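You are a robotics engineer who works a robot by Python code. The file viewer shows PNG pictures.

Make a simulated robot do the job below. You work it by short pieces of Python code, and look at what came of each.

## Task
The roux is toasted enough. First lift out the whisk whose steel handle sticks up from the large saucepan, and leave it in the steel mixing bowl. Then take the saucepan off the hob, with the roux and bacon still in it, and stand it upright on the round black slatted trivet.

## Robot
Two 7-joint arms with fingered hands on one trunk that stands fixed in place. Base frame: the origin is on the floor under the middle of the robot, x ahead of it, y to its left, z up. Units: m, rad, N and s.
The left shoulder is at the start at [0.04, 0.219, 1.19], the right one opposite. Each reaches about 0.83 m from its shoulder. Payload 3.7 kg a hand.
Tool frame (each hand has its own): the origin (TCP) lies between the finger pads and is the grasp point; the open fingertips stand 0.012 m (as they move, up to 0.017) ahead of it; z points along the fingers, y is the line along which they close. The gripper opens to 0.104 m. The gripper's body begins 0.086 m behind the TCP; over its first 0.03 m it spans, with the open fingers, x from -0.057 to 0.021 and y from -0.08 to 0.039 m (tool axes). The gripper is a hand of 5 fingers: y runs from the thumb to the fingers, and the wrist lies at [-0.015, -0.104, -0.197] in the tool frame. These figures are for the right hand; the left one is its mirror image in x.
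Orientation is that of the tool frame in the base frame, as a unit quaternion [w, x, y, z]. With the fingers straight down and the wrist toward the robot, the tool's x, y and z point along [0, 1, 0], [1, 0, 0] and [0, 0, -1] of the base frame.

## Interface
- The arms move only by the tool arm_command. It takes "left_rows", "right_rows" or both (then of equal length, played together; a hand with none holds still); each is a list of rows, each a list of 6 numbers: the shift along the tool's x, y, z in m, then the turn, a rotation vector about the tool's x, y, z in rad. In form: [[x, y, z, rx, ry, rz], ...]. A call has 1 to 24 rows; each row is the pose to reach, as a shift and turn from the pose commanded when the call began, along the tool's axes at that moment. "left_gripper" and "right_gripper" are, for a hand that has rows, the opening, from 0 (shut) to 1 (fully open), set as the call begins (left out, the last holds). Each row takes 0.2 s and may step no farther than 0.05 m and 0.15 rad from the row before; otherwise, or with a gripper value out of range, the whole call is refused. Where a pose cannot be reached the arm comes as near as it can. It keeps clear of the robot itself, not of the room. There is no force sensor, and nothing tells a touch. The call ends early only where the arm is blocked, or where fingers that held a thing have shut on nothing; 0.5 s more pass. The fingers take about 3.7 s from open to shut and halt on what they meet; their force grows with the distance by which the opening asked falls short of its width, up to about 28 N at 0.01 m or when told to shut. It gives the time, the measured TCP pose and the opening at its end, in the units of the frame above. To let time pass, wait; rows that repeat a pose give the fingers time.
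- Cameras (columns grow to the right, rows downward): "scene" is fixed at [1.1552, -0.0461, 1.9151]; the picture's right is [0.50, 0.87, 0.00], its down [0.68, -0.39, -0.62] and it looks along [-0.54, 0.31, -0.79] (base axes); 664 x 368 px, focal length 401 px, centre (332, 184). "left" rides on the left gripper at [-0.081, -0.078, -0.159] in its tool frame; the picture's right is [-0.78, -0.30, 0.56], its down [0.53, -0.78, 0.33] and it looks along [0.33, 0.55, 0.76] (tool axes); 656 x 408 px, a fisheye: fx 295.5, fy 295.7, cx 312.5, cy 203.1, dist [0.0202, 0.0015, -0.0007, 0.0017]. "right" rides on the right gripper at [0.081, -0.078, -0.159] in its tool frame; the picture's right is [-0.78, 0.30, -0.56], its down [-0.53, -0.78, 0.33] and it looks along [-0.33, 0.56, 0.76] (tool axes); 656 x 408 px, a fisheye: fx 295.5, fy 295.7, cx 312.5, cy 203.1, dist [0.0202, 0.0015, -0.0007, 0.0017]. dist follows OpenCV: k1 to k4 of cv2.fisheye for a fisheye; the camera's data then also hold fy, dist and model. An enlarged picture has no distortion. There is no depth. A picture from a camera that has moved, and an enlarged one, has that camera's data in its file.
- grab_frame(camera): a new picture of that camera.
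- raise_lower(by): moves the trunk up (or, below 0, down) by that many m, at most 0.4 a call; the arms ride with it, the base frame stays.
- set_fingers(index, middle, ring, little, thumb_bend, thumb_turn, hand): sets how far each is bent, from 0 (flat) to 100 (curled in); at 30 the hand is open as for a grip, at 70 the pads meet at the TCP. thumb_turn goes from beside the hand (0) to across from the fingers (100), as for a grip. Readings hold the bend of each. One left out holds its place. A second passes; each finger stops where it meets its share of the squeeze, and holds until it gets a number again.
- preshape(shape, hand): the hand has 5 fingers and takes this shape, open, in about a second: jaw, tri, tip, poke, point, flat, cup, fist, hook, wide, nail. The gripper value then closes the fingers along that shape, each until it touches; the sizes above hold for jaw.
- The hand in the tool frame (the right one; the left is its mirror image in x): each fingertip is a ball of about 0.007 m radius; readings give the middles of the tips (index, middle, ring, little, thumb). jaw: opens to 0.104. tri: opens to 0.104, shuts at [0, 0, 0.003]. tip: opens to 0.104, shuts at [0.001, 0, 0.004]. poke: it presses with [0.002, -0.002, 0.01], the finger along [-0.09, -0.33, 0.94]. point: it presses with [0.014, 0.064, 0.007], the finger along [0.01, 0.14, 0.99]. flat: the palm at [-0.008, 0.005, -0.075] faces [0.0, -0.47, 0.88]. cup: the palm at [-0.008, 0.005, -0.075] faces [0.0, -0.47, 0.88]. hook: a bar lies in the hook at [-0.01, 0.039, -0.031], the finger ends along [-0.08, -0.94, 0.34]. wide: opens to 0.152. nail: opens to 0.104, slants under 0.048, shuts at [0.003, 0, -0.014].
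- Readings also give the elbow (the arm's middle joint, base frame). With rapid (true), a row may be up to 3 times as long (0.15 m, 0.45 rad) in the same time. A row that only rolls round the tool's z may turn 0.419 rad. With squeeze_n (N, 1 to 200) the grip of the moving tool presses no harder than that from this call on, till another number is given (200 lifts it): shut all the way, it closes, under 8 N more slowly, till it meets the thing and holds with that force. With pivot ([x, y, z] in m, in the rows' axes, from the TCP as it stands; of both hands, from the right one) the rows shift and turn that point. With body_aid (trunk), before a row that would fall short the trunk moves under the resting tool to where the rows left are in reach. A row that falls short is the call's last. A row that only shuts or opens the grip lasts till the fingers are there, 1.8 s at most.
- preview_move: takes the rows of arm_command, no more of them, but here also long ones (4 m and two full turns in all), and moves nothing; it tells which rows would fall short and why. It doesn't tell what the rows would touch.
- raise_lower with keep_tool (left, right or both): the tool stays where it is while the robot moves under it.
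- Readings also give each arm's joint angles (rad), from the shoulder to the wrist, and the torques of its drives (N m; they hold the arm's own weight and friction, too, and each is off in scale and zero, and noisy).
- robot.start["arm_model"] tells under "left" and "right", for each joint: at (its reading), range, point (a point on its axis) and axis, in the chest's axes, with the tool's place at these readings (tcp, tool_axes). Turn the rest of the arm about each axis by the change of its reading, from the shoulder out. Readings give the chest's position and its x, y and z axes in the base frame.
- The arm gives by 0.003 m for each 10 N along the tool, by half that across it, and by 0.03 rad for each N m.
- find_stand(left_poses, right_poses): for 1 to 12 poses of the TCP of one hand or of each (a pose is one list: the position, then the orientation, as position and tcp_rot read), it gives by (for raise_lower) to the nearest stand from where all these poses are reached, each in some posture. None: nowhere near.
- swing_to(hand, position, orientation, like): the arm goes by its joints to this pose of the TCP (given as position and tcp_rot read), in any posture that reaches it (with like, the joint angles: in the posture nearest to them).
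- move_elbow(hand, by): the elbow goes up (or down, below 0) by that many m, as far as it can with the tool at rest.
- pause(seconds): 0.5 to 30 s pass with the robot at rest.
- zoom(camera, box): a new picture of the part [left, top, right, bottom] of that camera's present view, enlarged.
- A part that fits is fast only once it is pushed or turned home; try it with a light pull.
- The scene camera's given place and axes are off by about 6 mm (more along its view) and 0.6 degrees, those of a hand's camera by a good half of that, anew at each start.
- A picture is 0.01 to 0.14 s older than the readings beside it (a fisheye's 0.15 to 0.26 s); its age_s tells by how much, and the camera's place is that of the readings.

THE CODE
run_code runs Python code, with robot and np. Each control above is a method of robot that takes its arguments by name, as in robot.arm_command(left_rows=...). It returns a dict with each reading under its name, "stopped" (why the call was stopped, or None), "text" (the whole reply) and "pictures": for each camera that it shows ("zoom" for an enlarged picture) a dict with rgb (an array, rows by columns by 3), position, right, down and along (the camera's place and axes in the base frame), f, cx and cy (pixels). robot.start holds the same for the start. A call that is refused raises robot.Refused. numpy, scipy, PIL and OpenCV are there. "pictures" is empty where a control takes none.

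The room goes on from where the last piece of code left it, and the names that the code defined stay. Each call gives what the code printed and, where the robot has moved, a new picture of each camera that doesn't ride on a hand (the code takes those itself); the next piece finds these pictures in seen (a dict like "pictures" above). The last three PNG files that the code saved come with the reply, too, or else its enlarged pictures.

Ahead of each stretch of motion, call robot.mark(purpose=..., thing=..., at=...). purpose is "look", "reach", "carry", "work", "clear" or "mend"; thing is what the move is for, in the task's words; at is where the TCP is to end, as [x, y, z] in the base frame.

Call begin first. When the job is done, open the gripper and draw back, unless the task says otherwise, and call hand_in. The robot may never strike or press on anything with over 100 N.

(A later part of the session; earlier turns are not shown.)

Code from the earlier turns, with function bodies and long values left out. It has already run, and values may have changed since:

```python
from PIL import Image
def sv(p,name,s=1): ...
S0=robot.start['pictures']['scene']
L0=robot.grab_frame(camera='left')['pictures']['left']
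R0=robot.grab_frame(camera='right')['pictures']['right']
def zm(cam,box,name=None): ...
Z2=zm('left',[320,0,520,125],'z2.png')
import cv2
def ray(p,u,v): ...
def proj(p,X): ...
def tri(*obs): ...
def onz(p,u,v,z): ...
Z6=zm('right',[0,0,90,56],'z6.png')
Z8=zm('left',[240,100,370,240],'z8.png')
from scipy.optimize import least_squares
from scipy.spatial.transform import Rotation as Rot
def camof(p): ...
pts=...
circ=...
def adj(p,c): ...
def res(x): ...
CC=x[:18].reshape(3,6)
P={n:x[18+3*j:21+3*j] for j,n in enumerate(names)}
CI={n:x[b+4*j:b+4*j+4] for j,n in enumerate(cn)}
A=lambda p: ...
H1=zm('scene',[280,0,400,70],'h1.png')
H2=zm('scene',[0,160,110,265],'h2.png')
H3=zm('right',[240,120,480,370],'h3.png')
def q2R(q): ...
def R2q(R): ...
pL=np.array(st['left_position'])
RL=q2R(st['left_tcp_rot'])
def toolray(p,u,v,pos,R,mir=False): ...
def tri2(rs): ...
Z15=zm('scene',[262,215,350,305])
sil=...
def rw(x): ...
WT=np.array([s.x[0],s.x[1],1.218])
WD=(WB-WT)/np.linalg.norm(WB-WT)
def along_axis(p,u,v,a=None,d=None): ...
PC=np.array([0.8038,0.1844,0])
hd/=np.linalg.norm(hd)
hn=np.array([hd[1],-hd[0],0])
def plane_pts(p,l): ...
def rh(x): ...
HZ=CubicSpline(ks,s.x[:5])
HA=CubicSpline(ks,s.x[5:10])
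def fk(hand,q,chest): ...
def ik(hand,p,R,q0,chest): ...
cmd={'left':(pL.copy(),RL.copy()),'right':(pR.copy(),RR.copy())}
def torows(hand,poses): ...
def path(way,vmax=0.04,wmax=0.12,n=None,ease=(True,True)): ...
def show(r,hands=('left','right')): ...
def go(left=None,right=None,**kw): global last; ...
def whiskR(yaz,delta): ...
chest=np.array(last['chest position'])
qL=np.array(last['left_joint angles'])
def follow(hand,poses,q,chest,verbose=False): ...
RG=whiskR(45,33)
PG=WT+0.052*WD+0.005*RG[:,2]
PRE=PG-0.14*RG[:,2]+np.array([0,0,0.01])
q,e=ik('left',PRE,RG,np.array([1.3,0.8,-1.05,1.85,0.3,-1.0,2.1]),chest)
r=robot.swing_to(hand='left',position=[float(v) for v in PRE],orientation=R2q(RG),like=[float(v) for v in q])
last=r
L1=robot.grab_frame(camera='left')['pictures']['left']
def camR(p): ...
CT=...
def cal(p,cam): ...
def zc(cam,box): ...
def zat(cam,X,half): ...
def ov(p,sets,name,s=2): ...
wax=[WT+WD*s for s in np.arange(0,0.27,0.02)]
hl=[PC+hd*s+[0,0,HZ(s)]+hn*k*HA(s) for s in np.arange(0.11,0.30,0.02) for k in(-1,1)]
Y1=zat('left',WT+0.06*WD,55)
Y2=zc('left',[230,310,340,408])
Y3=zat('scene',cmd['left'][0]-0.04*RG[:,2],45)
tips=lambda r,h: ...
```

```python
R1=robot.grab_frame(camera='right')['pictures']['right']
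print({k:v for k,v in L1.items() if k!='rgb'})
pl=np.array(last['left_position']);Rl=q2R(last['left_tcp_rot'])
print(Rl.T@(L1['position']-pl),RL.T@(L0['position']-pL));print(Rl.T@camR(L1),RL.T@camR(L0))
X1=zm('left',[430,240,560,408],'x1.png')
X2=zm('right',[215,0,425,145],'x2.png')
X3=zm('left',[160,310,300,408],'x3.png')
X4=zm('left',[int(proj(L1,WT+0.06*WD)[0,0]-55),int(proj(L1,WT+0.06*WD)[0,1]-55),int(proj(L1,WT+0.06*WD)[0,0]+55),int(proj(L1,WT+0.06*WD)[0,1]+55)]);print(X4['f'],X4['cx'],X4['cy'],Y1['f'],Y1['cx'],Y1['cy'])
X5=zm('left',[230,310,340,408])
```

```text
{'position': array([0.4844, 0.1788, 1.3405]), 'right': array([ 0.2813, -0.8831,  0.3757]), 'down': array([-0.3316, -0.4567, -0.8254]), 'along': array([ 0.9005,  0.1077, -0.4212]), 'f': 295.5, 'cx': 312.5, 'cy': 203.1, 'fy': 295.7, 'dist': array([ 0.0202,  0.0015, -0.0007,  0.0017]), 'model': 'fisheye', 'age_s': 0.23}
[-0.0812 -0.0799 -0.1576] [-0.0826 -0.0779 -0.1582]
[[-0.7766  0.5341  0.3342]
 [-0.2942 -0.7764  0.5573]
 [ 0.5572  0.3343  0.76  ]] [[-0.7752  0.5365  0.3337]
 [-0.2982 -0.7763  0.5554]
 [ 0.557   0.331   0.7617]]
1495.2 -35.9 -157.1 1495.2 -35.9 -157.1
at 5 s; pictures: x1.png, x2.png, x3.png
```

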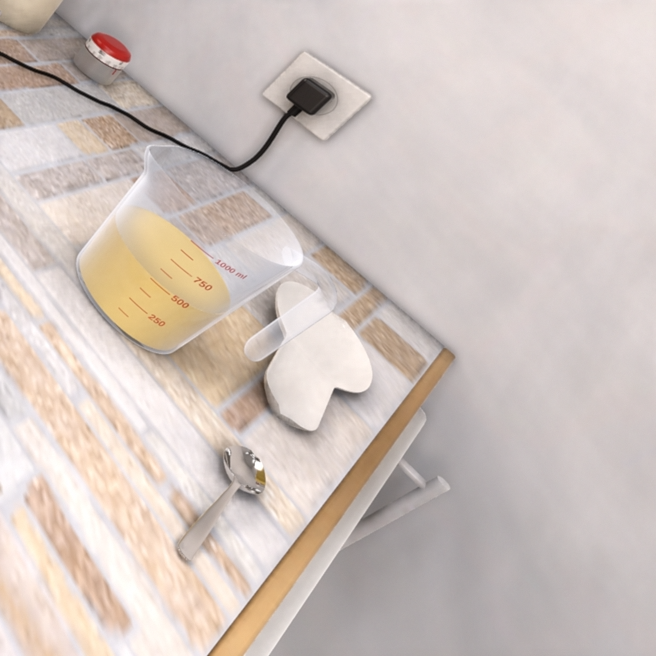

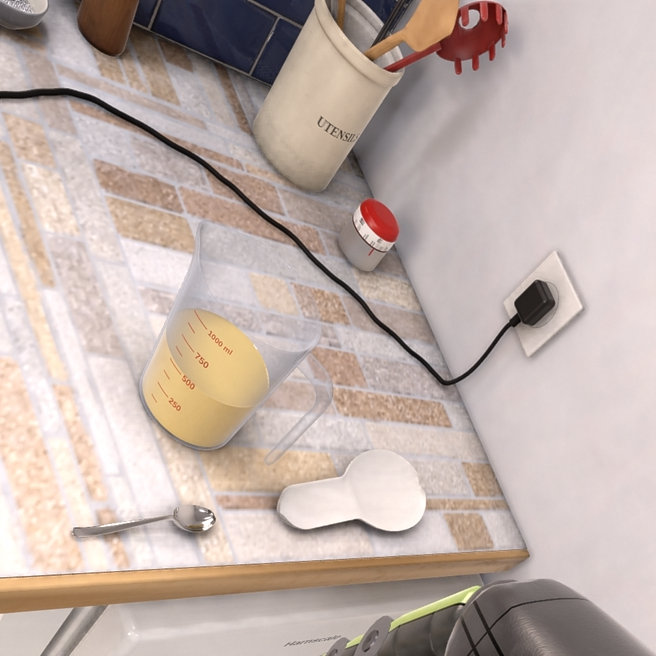

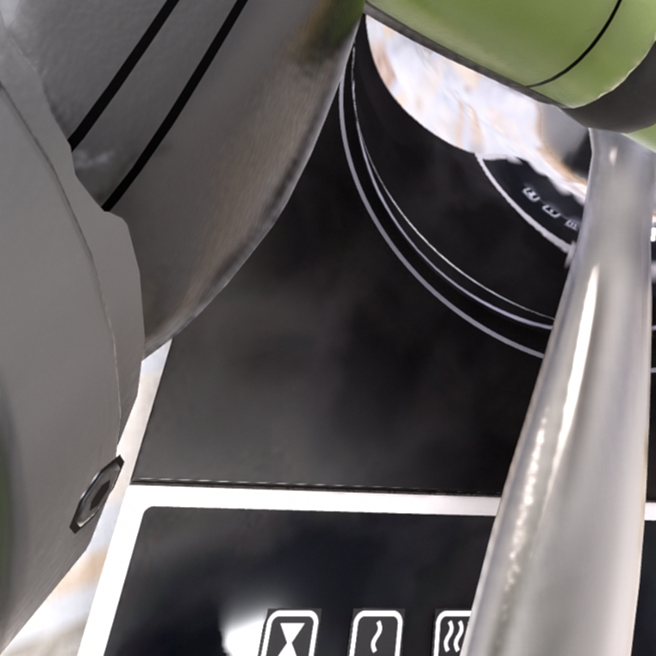

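```python
def rawS(p):
    q=dict(p)
    for k in('position','right','down','along'):q[k]=S0[k]
    return q
views=[(S0,0),(L0,1),(R0,2),(L1,1),(R1,2)]
def viewof(p):return int(np.argmin([np.linalg.norm(np.array(p['position'])-v['position'])+np.linalg.norm(np.array(p['along'])-v['along']) for v,_ in views]))
pts['wtop']=[(Z15,527/2,89/2),(Z6,622/2,345/2),(X4,745/1.5,180/1.5)]
pts['ring']=[(Z15,511/2,41/2),(Z6,558/2,241/2),(X4,822/1.5,103/1.5)]
pts['b1']=[(Z2,324,444),(Z6,171.5,618),(X3,290,641)]
pts['b2']=[(Z2,341,421),(Z6,228,635),(X3,376,642)]
pts.update({'750':[(X1,203,285),(X2,202,361)],'250':[(X1,157,320),(X2,175,405)],'so1':[(X1,305,51),(X2,555,250)],'so2':[(X1,372,96),(X2,583,308)],'cc':[(X1,454,356),(X2,528,553)],'tim':[(X1,111,45),(X2,380,218)],'sp':[(X1,184,555),(X2,74,533)],
'gl':[(X3,131,481),(Z6,71.5,543.5),(Z2,253,484)],'th':[(rawS(Y3),227.5,234),(X4,193/1.5,745/1.5)],
'rp':[(H2,112,236),(H3,250,133)],'rd':[(H2,139,277),(H3,215,152)],'lp':[(H1,278,246),(Z8,243,350)],'ld':[(H1,291,295),(Z8,312,380)]})
circ['pan']=circ['pan'][:3]+[(X4,[(u/1.5,v/1.5) for u,v in[(93,0),(200,65),(300,155),(370,235),(422,330)]])]
def BA():
    global CT,P,CI,VN
    names=list(pts);cn=list(circ);nv=len(views);o0=18+6*nv
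    PR=[(j,viewof(p),ray(p,u,v)[1]) for j,n in enumerate(names) for p,u,v in pts[n]]
    CR=[(j,viewof(p),ray(p,u,v)[1]) for j,n in enumerate(cn) for p,l in circ[n] for u,v in l]
    x0=np.concatenate([np.zeros(o0)]+[tri(*pts[n])[0] for n in names]+[CI[n] for n in cn])
    def res(x):
        C=x[:18].reshape(3,6);N=x[18:o0].reshape(nv,6);r=[];T=[]
        for i,(sp,sr) in enumerate([(0.005,0.007),(0.003,0.004),(0.003,0.004)]):r+=list(C[i,:3]/sp/np.array([1,1,1.5]))+list(C[i,3:]/sr)
        for k,(v,c) in enumerate(views):
            r+=list(N[k,:3]/0.0006)+list(N[k,3:]/0.0015);M=camR(v)
            T.append((v['position']+M@C[c,:3]+N[k,:3],Rot.from_rotvec(M@C[c,3:]+N[k,3:]).as_matrix()))
        for j,k,d in PR:
            X=x[o0+3*j:o0+3*j+3];r+=list(np.cross(X-T[k][0],T[k][1]@d)/0.0007)
        b=o0+3*len(names)
        for j,k,d in CR:
            c=x[b+4*j:b+4*j+4];o=T[k][0];d=T[k][1]@d;Q=o+d*(c[2]-o[2])/d[2];r.append((np.hypot(*(Q-c[:3])[:2])-c[3])/0.002)
        return np.array(r)
    s=least_squares(res,x0,loss='soft_l1',x_scale=0.001,max_nfev=60);x=s.x
    CT=dict(zip(['scene','left','right'],x[:18].reshape(3,6)));VN=x[18:o0].reshape(nv,6)
    P={n:x[o0+3*j:o0+3*j+3] for j,n in enumerate(names)};b=o0+3*len(names);CI={n:x[b+4*j:b+4*j+4] for j,n in enumerate(cn)}
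    print(s.cost,CT,VN,CI,sep='\n')
    for n in('wtop','ring','hole','rivL','rivR','drip','disp','bowlc','gl','sp'):print(n,P[n])
BA()
A=lambda p:adj(cal(p,['scene','left','right'][views[viewof(p)][1]]),VN[viewof(p)])
sil=sil[:3]+[(X4,[(u/0.75,v/0.75) for u,v in[(600,163),(420,333),(300,450),(760,318),(600,440),(440,565)]])]
rs=[ray(A(p),u/2,v/2) for p,l in sil for u,v in l]
def rw(x):
    a=np.array([x[0],x[1],P['wtop'][2]]);b=np.array([x[2],x[3],1.105]);d=(b-a)/np.linalg.norm(b-a)
    return [abs(np.dot(a-o,np.cross(d,e))/np.linalg.norm(np.cross(d,e)))-x[4] for o,e in rs]+list(0.5*(a-P['wtop'])[:2])
s=least_squares(rw,[0.728,0.102,0.768,0.114,0.012]);print(s.x,np.abs(s.fun).max())
WT=np.array([s.x[0],s.x[1],P['wtop'][2]]);WB=np.array([s.x[2],s.x[3],1.105]);WD=(WB-WT)/np.linalg.norm(WB-WT);print(WT,WD)
```

```text
31.801118626537654
{'scene': array([ 0.0059, -0.0098, -0.0009, -0.0001, -0.0003, -0.0026]), 'left': array([-0.0031,  0.0008, -0.0023,  0.0032,  0.0014,  0.0001]), 'right': array([-0.0003, -0.0007, -0.0059, -0.0027, -0.0025,  0.0049])}
[[-0.      0.0001  0.      0.0001 -0.      0.0001]
 [-0.0001 -0.0002  0.0002 -0.0006  0.     -0.0009]
 [ 0.0002  0.      0.      0.0001  0.0005 -0.0003]
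 [ 0.0001  0.0001 -0.0003 -0.0001  0.0004  0.0005]
 [-0.0002  0.      0.      0.0003 -0.0002 -0.0001]]
{'trivet': array([0.2312, 0.4548, 0.9296, 0.0888]), 'bowl': array([0.621 , 0.5516, 1.0349, 0.1292]), 'pan': array([0.8028, 0.1871, 1.1136, 0.0962])}
wtop [0.7272 0.1049 1.2249]
ring [0.7211 0.1046 1.2387]
hole [0.5249 0.1427 1.1426]
rivL [0.7016 0.2023 1.0967]
rivR [0.7116 0.1417 1.0964]
drip [0.6114 0.3132 0.9107]
disp [0.6289 0.0936 0.9726]
bowlc [0.6207 0.5517 0.9144]
gl [0.6191 0.2459 0.9753]
sp [ 0.82   -0.2316  0.9102]
[0.7269 0.1049 0.7674 0.1167 0.0122] 0.0006157911979827509
[0.7269 0.1049 1.2249] [ 0.3186  0.0923 -0.9434]
at 5 s; pictures: none, as the robot has not moved
```

```python
RG=whiskR(45,33);PG=WT+0.055*WD+0.004*RG[:,2]
pa=path([cmd['left'],(PG-0.06*RG[:,2],RG),(PG,RG)],vmax=0.025)
print(len(pa));t=robot.preview_move(left_rows=torows('left',pa))['text'];print(t)
if 'fall short' not in t:
    go(left=pa,left_gripper=0.6)
    Y1=zat('left',PG,75);ov(Y1,[[WT+WD*s for s in np.arange(0,0.27,0.02)],tips(last,'left')],'y1.png',1.3)
    Y3=zat('scene',PG,45);ov(Y3,[tips(last,'left')],'y3.png')
    Y2=zc('right',[0,0,90,56]);ov(Y2,[tips(last,'left')],'y2.png',1.3)
```

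```text
9
every row is in reach
left fingertips at the last pose, as now bent (base frame): [[0.79, 0.141, 1.195], [0.789, 0.15, 1.179], [0.7, 0.146, 1.169], [0.694, 0.154, 1.16], [0.708, 0.066, 1.153]]
t 6.8 stopped None chest [0.0031, -0.0012, 1.1894]
left [0.7476, 0.1072, 1.1713] err [ 0.0002 -0.0005 -0.0002] [ 0.005 -0.001 -0.001] w 0.0616 tri [46.0, 46.0, 95.0, 96.0, 47.0, 100.0]
  q [1.506, 0.534, -1.417, 1.4, 0.197, -0.846, 2.384] tau [16.48, 0.41, 7.54, 0.61, -0.96, 0.22, 0.0] elbow [0.3249, 0.3604, 1.1747]
  tips [[-0.0092, 0.0377, 0.0041], [0.0091, 0.038, 0.0041], [0.0256, -0.0065, -0.0553], [0.0354, -0.0078, -0.0621], [0.0002, -0.0388, 0.0034]]
at 7 s; pictures: scene, y1.png, y3.png, y2.png
```

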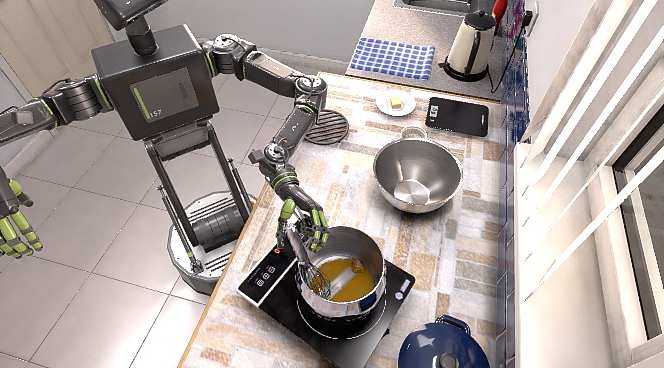

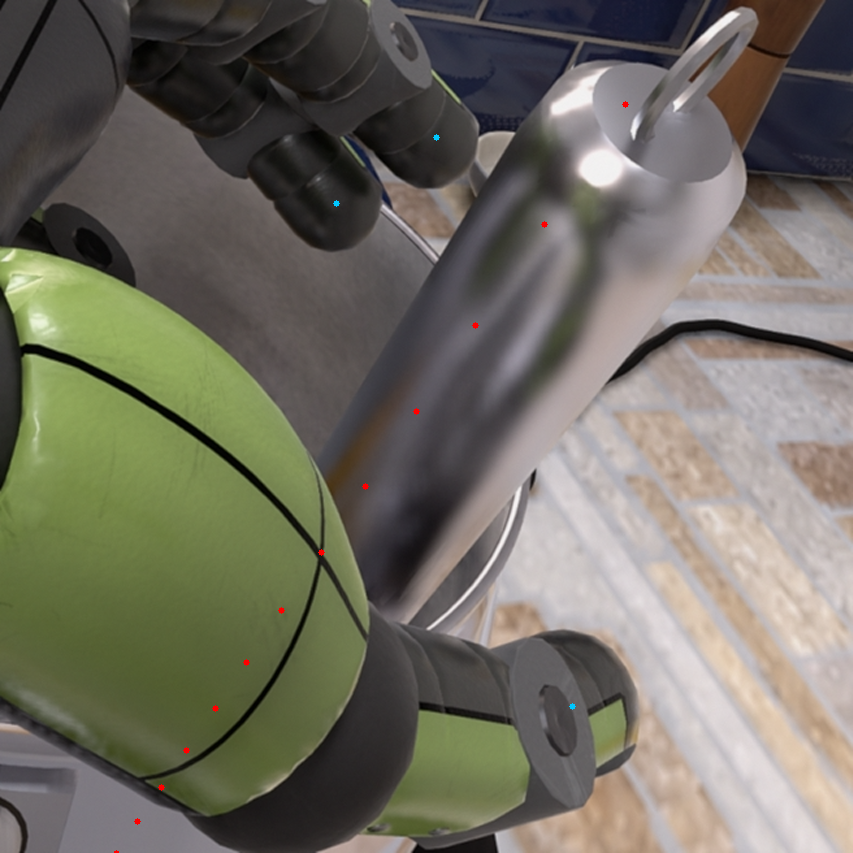

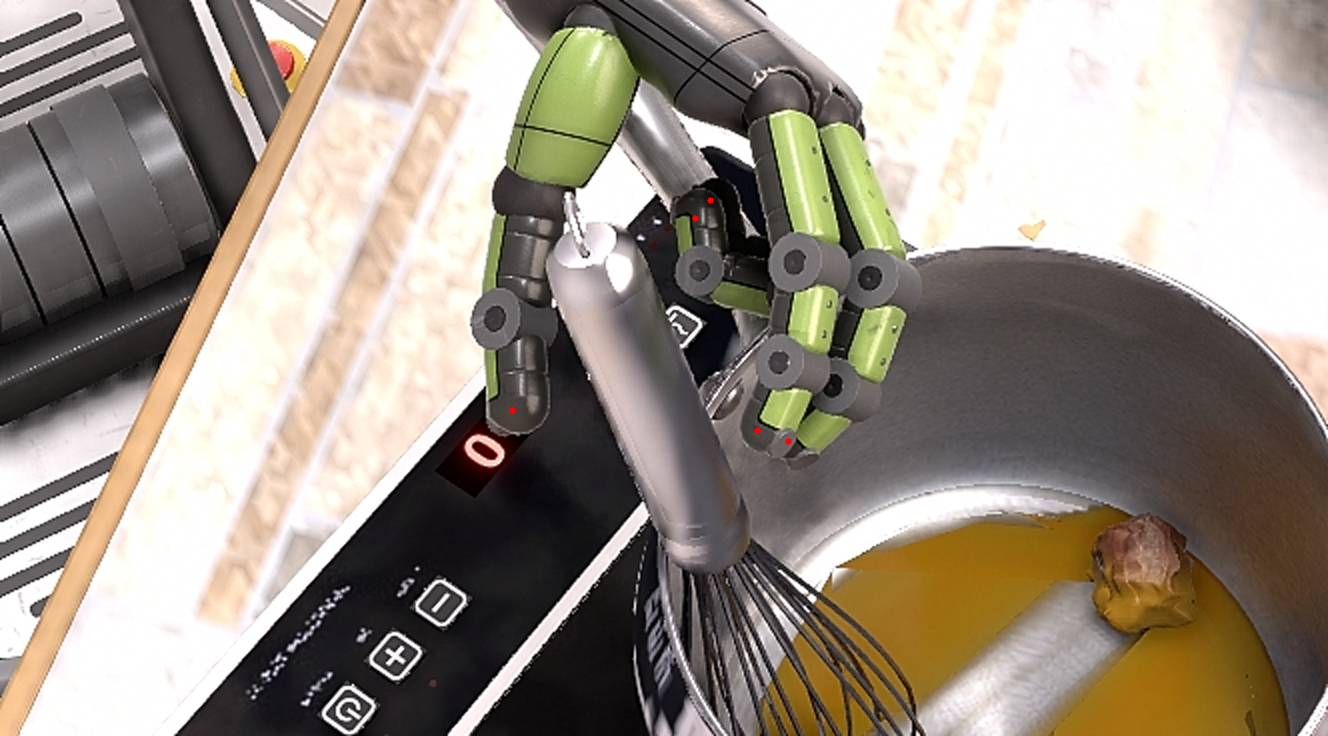

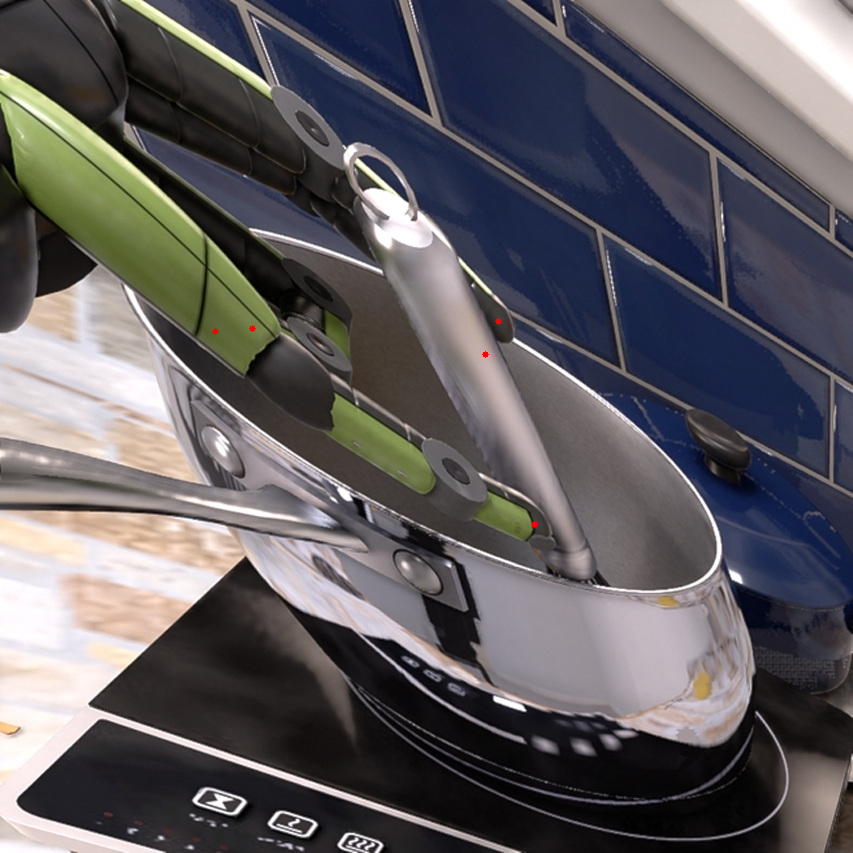

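```python
PG2=PG+RG@np.array([0,-0.002,0.0045])
go(left=[(PG2,RG)]*7,left_gripper=0.0,squeeze_n=20)
Y1=zat('left',PG,75);ov(Y1,[[WT+WD*s for s in np.arange(0,0.27,0.02)],tips(last,'left')],'y1.png',1.3)
Y3=zat('scene',PG,45);ov(Y3,[tips(last,'left')],'y3.png')
Y2=zc('right',[0,0,90,56]);ov(Y2,[tips(last,'left')],'y2.png',1.3)
```

```text
t 8.7 stopped None chest [0.003, -0.0011, 1.1894]
left [0.7494, 0.1045, 1.17] err [0.0001 0.0006 0.0009] [ 0.005 -0.001 -0.001] w 0.0138 tri [66.0, 65.0, 95.0, 96.0, 63.0, 100.0]
  q [1.503, 0.52, -1.415, 1.388, 0.188, -0.846, 2.386] tau [16.95, 0.08, 7.34, 0.93, -0.96, 0.34, -0.02] elbow [0.3262, 0.3597, 1.1757]
  tips [[-0.0094, 0.0107, 0.0037], [0.0089, 0.0135, 0.0033], [0.0256, -0.0065, -0.0553], [0.0354, -0.0078, -0.0621], [0.0, -0.0181, 0.0026]]
at 9 s; pictures: scene, y1.png, y3.png, y2.png
```

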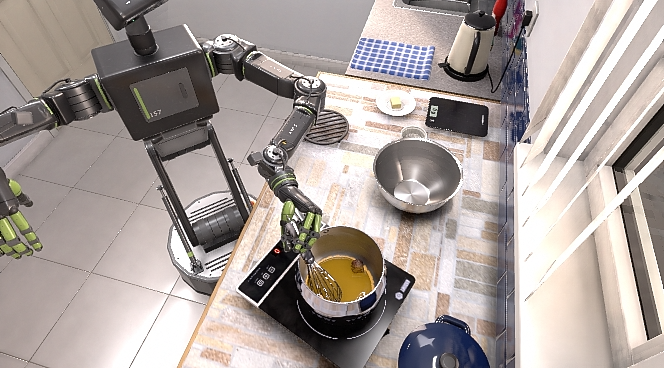

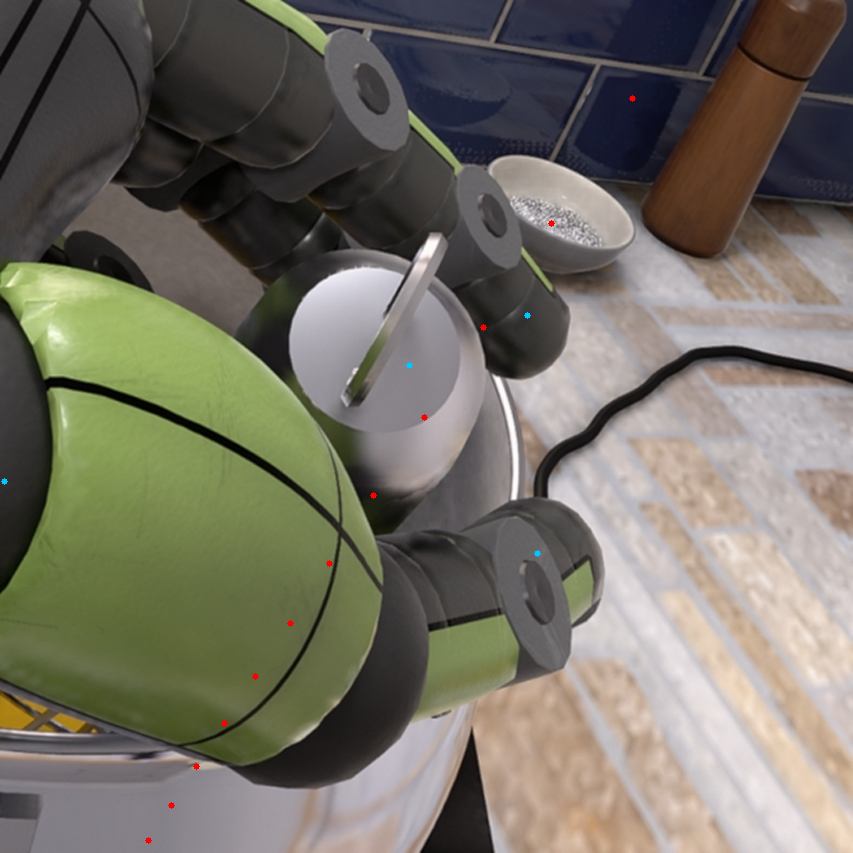

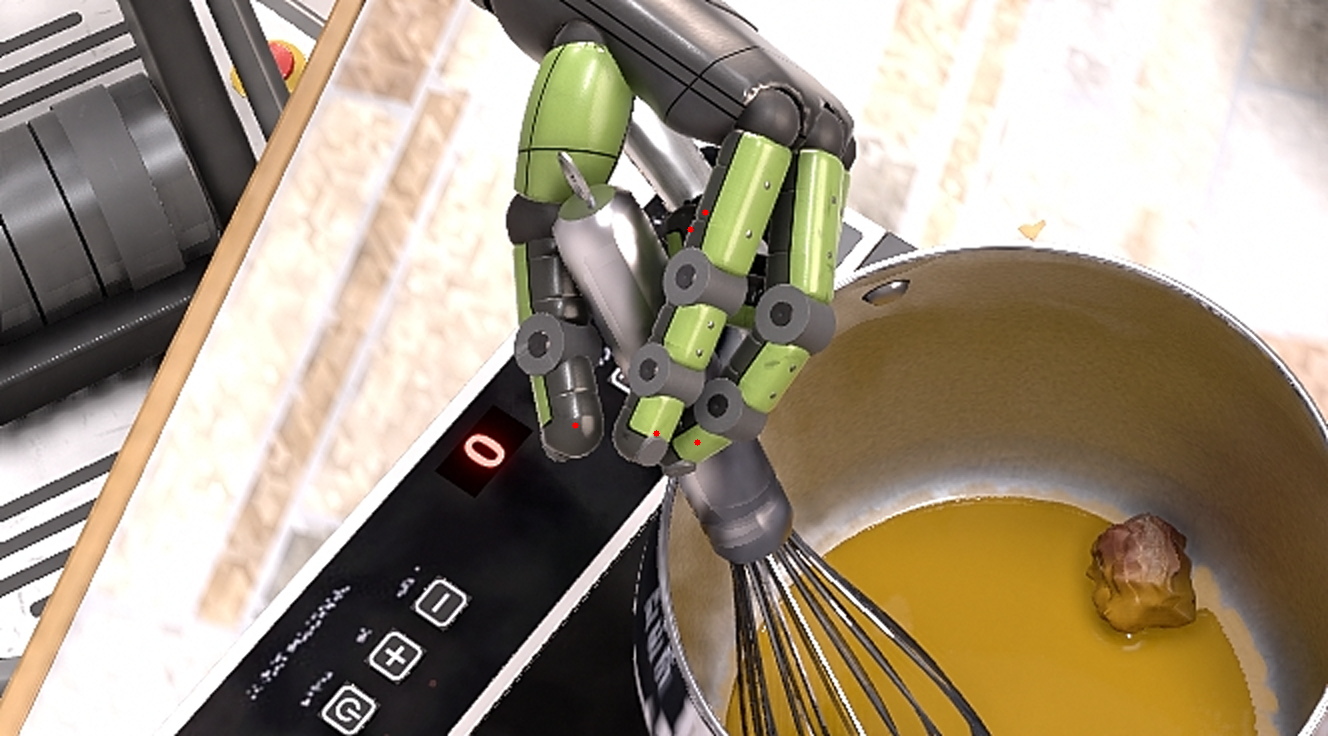

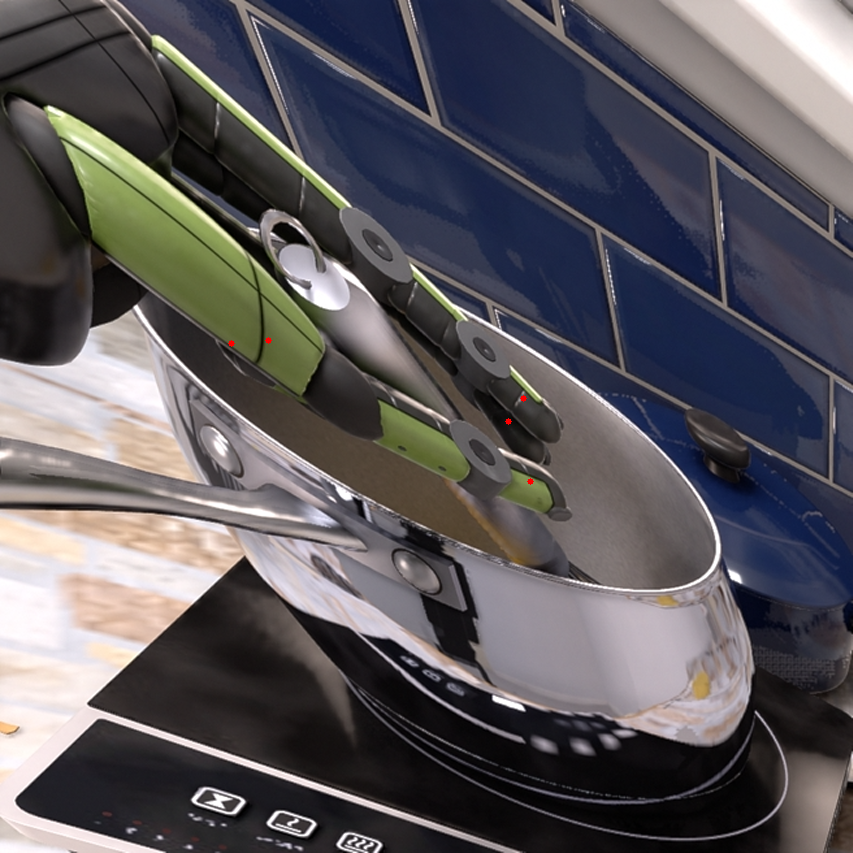

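```python
T_,e=tri((Y3,293,101.5),(Y2,314/1.3,277/1.3),(Y1,375/1.3,350/1.3));print(T_,e)
B_,e=tri((Y3,753/2,530/2),(Y2,542/1.3,560/1.3));print(B_,e)
pl=np.array(last['left_position']);Rl=q2R(last['left_tcp_rot'])
d_=(B_-T_)/np.linalg.norm(B_-T_);print(np.linalg.norm(B_-T_),d_,'tip',T_+0.261*d_,'balloon',T_+0.227*d_)
print(Rl.T@(T_-pl),Rl.T@d_)
for s_ in (0.02,0.04,0.06,0.08,0.1):print(s_,Rl.T@(T_+s_*d_-pl))
Y4=zc('scene',[270,215,400,320]);ov(Y4,[[T_+d_*s for s in np.arange(0,0.27,0.02)]],'y4.png')
print(last['text'])
```

```text
[0.7032 0.1147 1.202 ] [0.001, 0.0014, 0.0009]
[0.7634 0.1267 1.1076] [0.0022, 0.0022]
0.11260284188243207 [ 0.5346  0.1066 -0.8383] tip [0.8427 0.1425 0.9832] balloon [0.8246 0.1389 1.0117]
[-0.0187 -0.0148 -0.0519] [0.7324 0.1836 0.6556]
0.02 [-0.004  -0.0112 -0.0388]
0.04 [ 0.0106 -0.0075 -0.0257]
0.06 [ 0.0252 -0.0038 -0.0126]
0.08 [ 0.0399 -0.0002  0.0006]
0.1 [0.0545 0.0035 0.0137]
t: 8.7
left_position: [0.7494, 0.1045, 1.17]
left_tcp_rot: [0.546, 0.394, 0.734, -0.09]
left_gripper_width: 0.0138
left_shape: tri
left_bend: [66.0, 65.0, 95.0, 96.0, 63.0, 100.0]
left_fingertips: [[-0.0094, 0.0107, 0.0037], [0.0089, 0.0135, 0.0033], [0.0256, -0.0065, -0.0553], [0.0354, -0.0078, -0.0621], [0.0, -0.0181, 0.0026]]
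left_joint angles: [1.503, 0.52, -1.415, 1.388, 0.188, -0.846, 2.386]
left_joint torques: [16.95, 0.08, 7.34, 0.93, -0.96, 0.34, -0.02]
left_elbow: [0.3262, 0.3597, 1.1757]
right_position: [0.5012, -0.3394, 1.2649]
right_tcp_rot: [-0.001, 0.707, 0.708, 0.0]
right_gripper_width: 0.1035
right_shape: jaw
right_bend: [30.0, 30.0, 30.0, 30.0, 30.0, 97.0]
right_fingertips: [[0.0063, 0.0581, 0.0022], [-0.0107, 0.0591, 0.0039], [-0.0285, 0.0592, -0.0003], [-0.043, 0.0561, -0.0186], [-0.0003, -0.0591, 0.0023]]
right_joint angles: [2.005, 1.009, -1.248, 1.543, -1.688, 1.71, -2.634]
right_joint torques: [12.34, -3.38, 5.25, 0.01, -0.66, -0.71, -0.13]
right_elbow: [0.2069, -0.4796, 1.2737]
left joints allow a turn about the tool's z of: [0.873, -1.92]
trunk travel left (down, up): [-0.426, 0.045]
chest position: [0.003, -0.0011, 1.1894]
chest axes: [[1.0, 0.0, -0.0029], [0.0, 1.0, 0.0009], [0.0029, -0.0009, 1.0]]
at 9 s; pictures: y4.png
```

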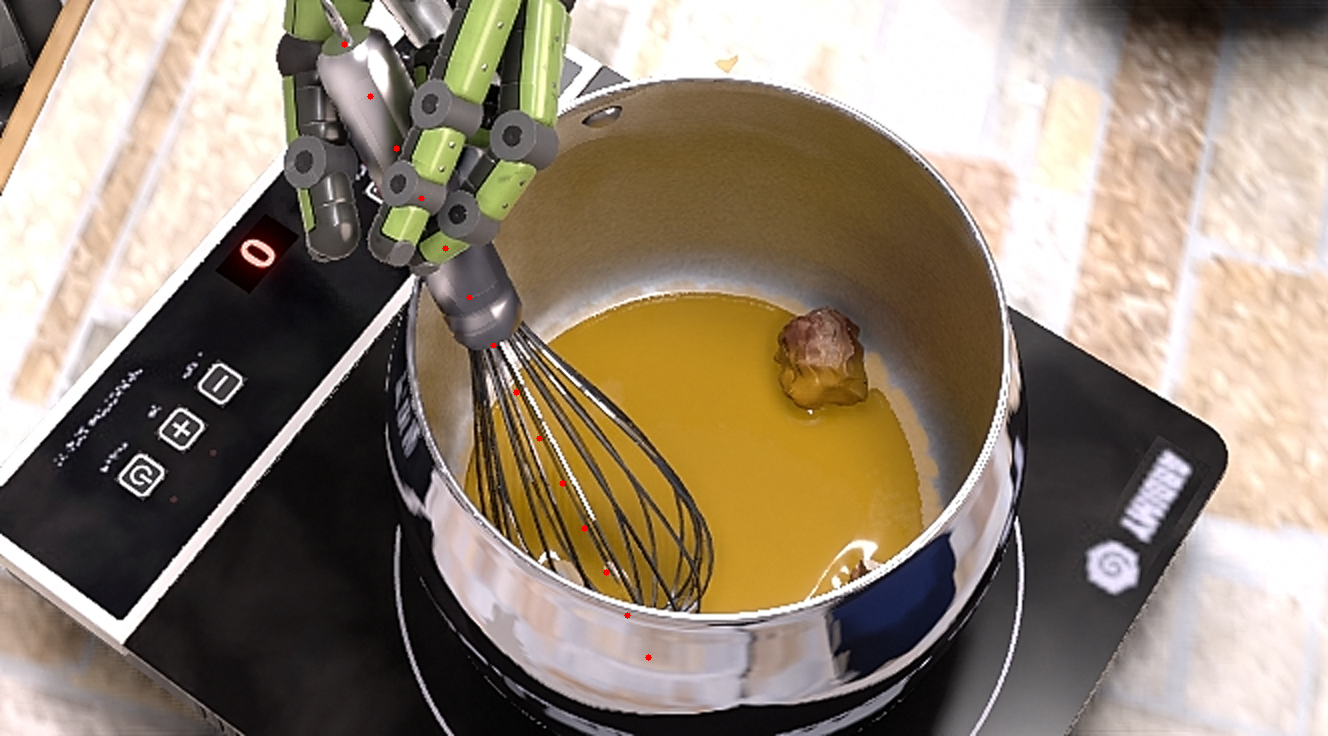

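```python
r=robot.grab_frame(camera='left');print(r['text']);sv(r['pictures']['left'],'l2.png',2)
Y3=zat('scene',PG+[-0.02,0,0],26);ov(Y3,[],'y3.png')
Y1=zat('left',PG,75);ov(Y1,[[T_+d_*s for s in np.arange(0,0.27,0.02)]],'y1.png',1.3)
```

```text
taken
at 9 s; pictures: l2.png, y3.png, y1.png
```

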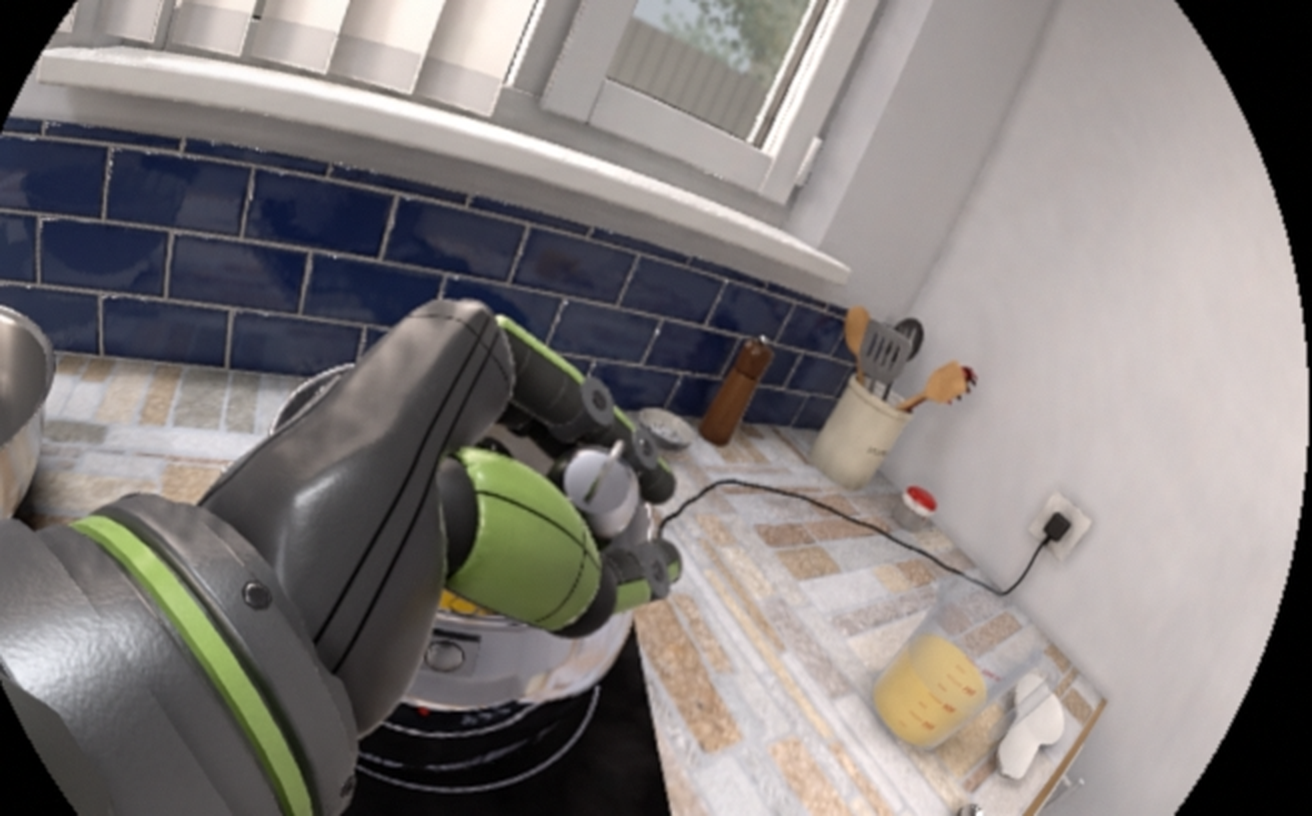

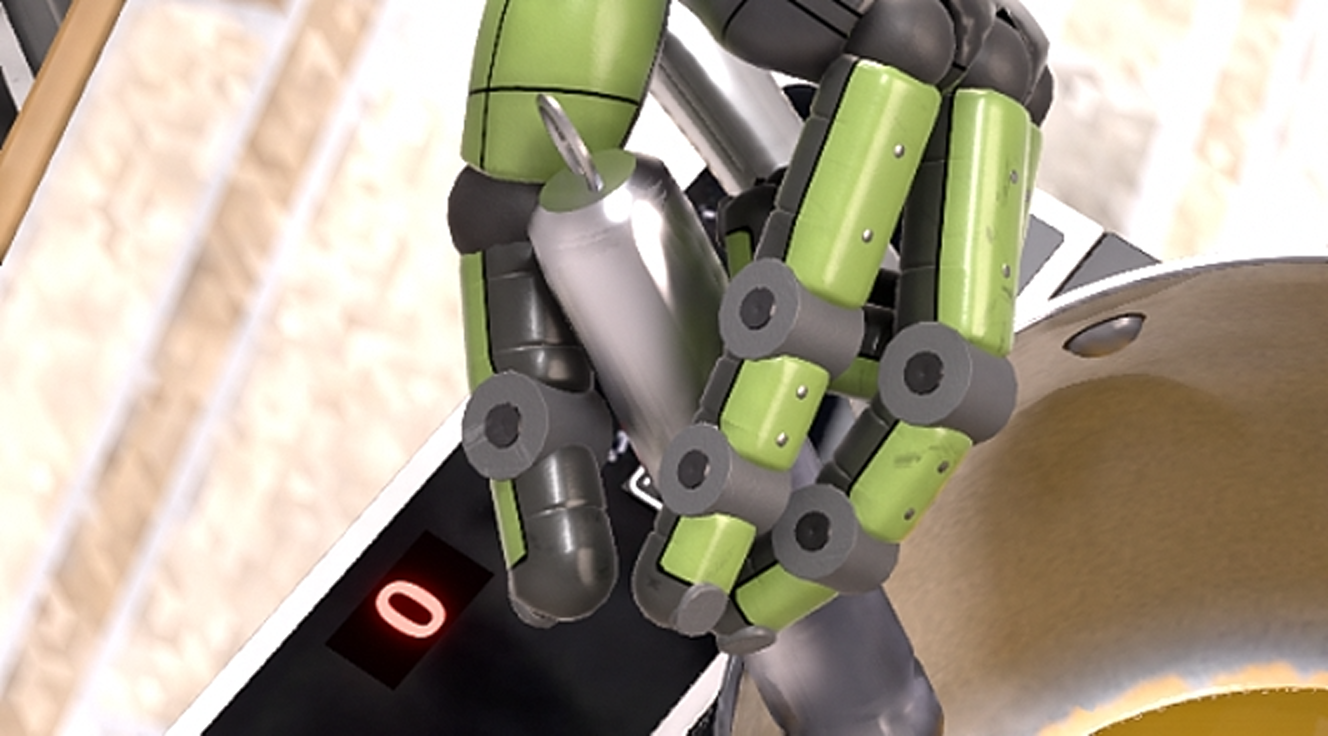

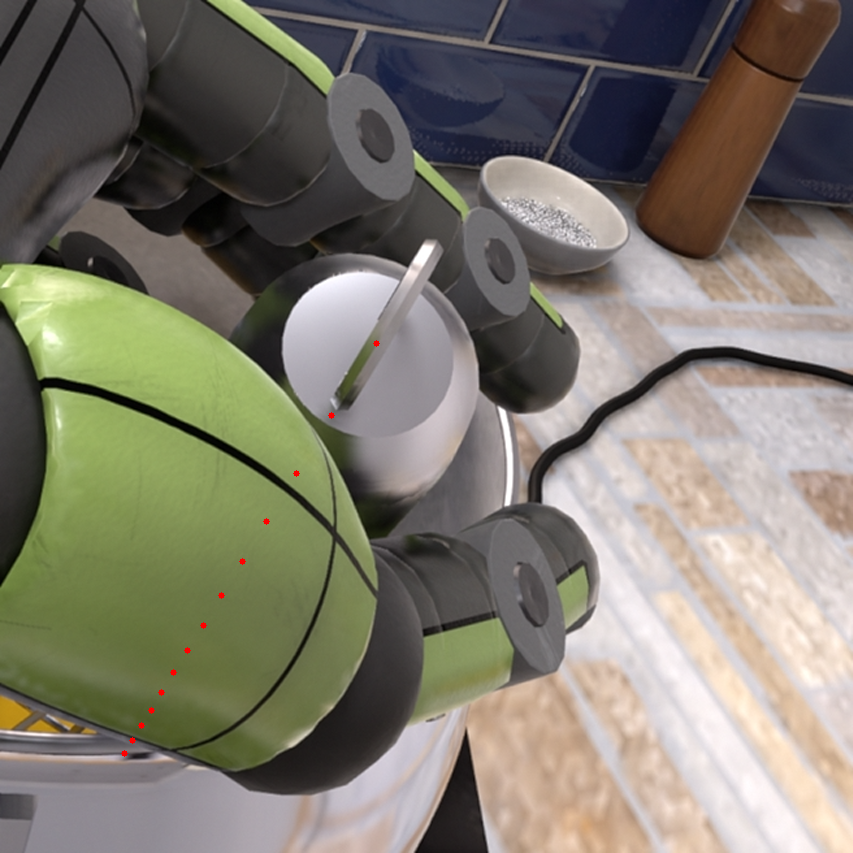

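```python
robot.mark(purpose='mend',thing='whisk',at=[float(v) for v in PG2])
r=robot.set_fingers(hand='left',index=92,middle=92);last=r;show(r,['left'])
Y3=zat('scene',PG+[-0.0,0,-0.02],40);ov(Y3,[],'y3.png')
Y1=zat('left',PG,75);ov(Y1,[],'y1.png',1.3)
Y2=zc('right',[0,0,90,56]);ov(Y2,[],'y2.png',1.3)
```

```text
t 10.5 stopped None chest [0.003, -0.001, 1.1894]
left [0.7494, 0.1045, 1.1698] err [0.0001 0.0006 0.0007] [ 0.005 -0.001 -0.001] w 0.0 fingers [71.0, 75.0, 97.0, 97.0, 66.0, 100.0]
  q [1.501, 0.52, -1.415, 1.388, 0.188, -0.846, 2.388] tau [17.64, 0.05, 7.59, 0.82, -0.86, 0.36, -0.07] elbow [0.3226, 0.3582, 1.173]
  tips [[-0.0068, 0.0032, 0.002], [0.0105, -0.0031, -0.0034], [0.0254, -0.0068, -0.0592], [0.0373, -0.008, -0.0643], [-0.0023, -0.0065, -0.0003]]
at 10 s; pictures: scene, y3.png, y1.png, y2.png
```

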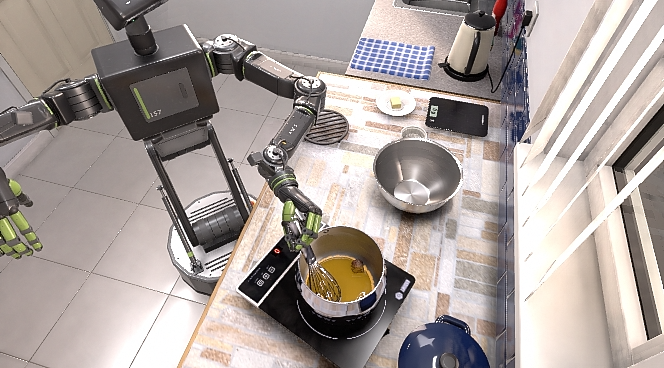

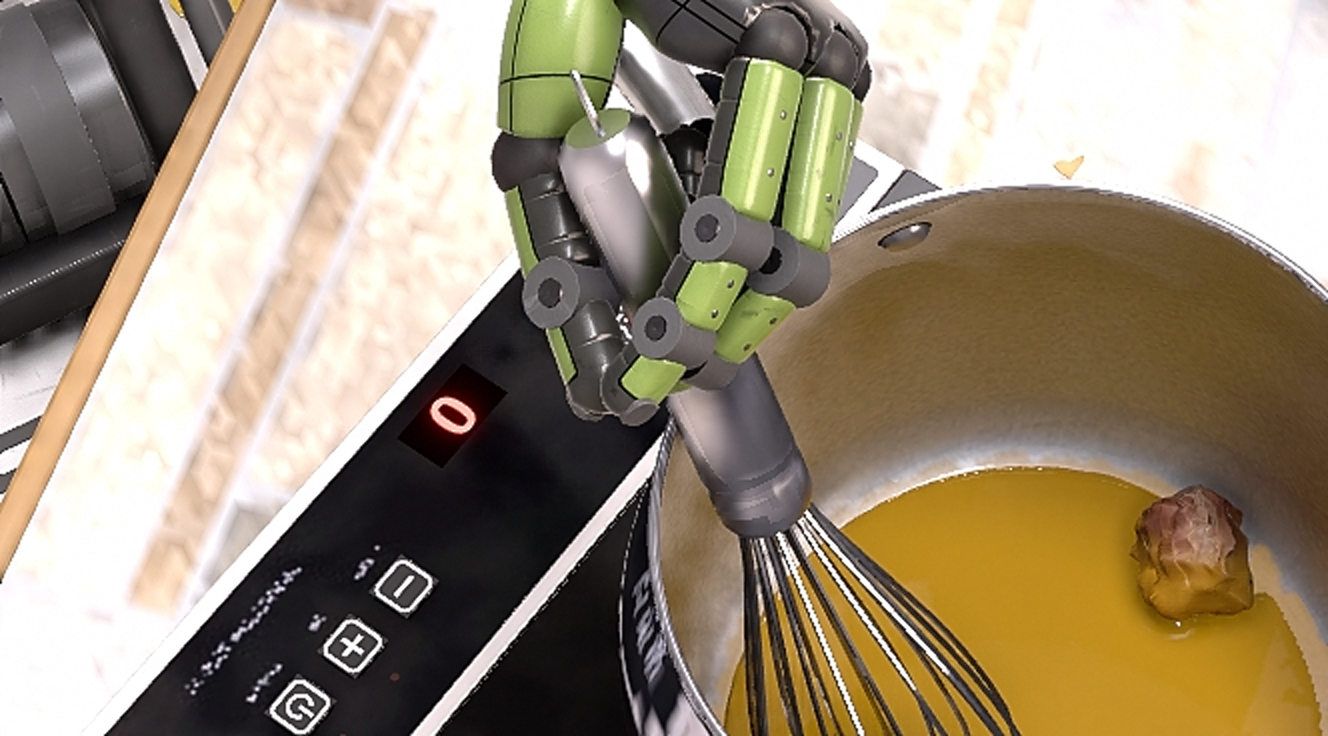

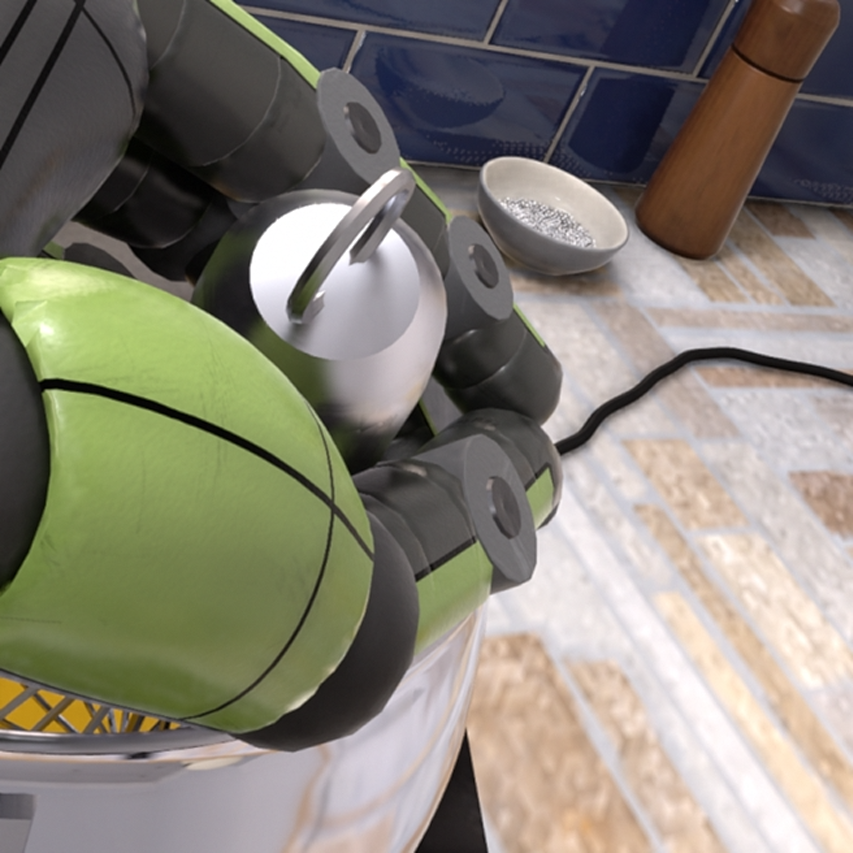

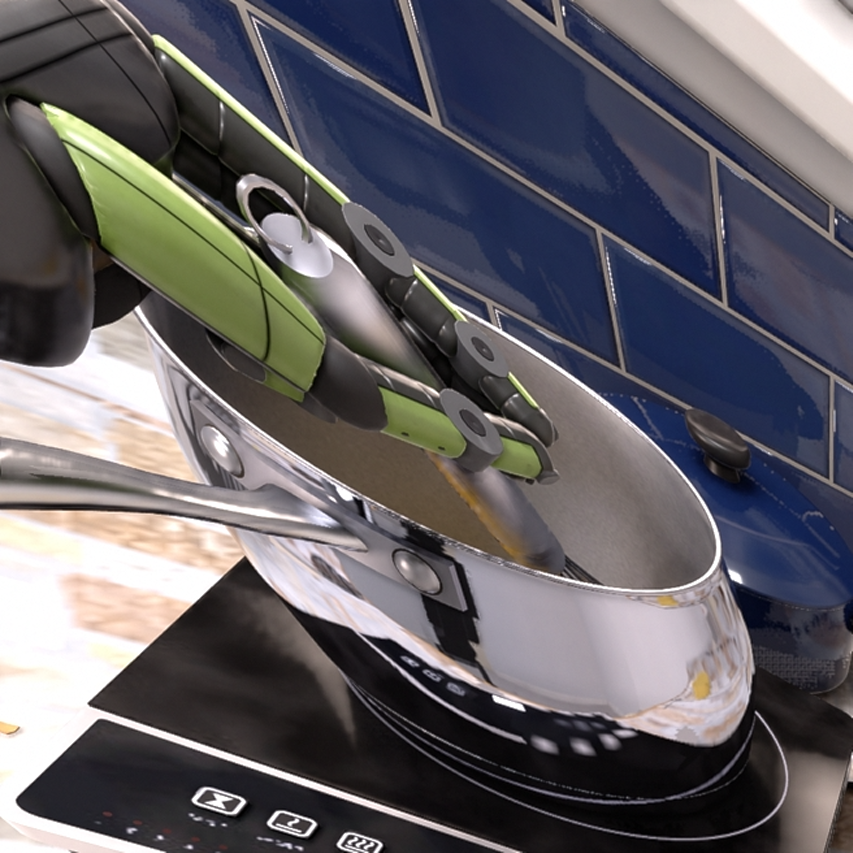

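```python
T_,e=tri((Y3,299,63.5),(Y2,296/1.3,245/1.3),(Y1,335/1.3,281/1.3));print(T_,e)
B_,e=tri((Y3,762/2,508/2),(Y2,535/1.3,555/1.3));print(B_,e)
pl=np.array(last['left_position']);Rl=q2R(last['left_tcp_rot'])
d_=(B_-T_)/np.linalg.norm(B_-T_);Tt=Rl.T@(T_-pl);dt=Rl.T@d_;print(Tt,dt,'balloon',T_+0.227*d_)
p1=PG2+np.array([-0.015,0.02,0.07])
robot.mark(purpose='carry',thing='whisk',at=[float(v) for v in p1])
go(left=path([cmd['left'],(p1,RG)],vmax=0.016))
def wh_world(r):
    pl=np.array(r['left_position']);Rl=q2R(r['left_tcp_rot']);return [pl+Rl@(Tt+dt*s) for s in np.arange(0,0.27,0.02)]
Y3=zat('scene',wh_world(last)[6],55);ov(Y3,[wh_world(last)],'y3.png')
Y1=zat('left',p1,75);ov(Y1,[wh_world(last)],'y1.png',1.3)
Y2=zc('right',[0,0,90,56]);ov(Y2,[wh_world(last)],'y2.png',1.3)
```

```text
[0.7064 0.121  1.205 ] [0.0013, 0.0015, 0.0011]
[0.764  0.1289 1.1069] [0.001, 0.001]
[-0.0188 -0.0075 -0.0543] [0.7364 0.132  0.6635] balloon [0.8211 0.1367 1.0097]
t 12.5 stopped None chest [0.0029, -0.0009, 1.1891]
left [0.7333, 0.1239, 1.2399] err [-0.001   0.      0.0008] [ 0.005 -0.001 -0.001] w 0.0 fingers [72.0, 75.0, 97.0, 97.0, 66.0, 100.0]
  q [1.63, 0.585, -1.389, 1.449, 0.377, -0.894, 2.255] tau [16.83, 0.22, 7.26, 0.39, -0.85, 0.38, -0.06] elbow [0.3171, 0.3775, 1.2084]
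  tips [[-0.0057, 0.0025, 0.0012], [0.0096, -0.0051, -0.0031], [0.0254, -0.0068, -0.0592], [0.0373, -0.008, -0.0643], [-0.0014, -0.0071, -0.0001]]
at 13 s; pictures: scene, y3.png, y1.png, y2.png
```

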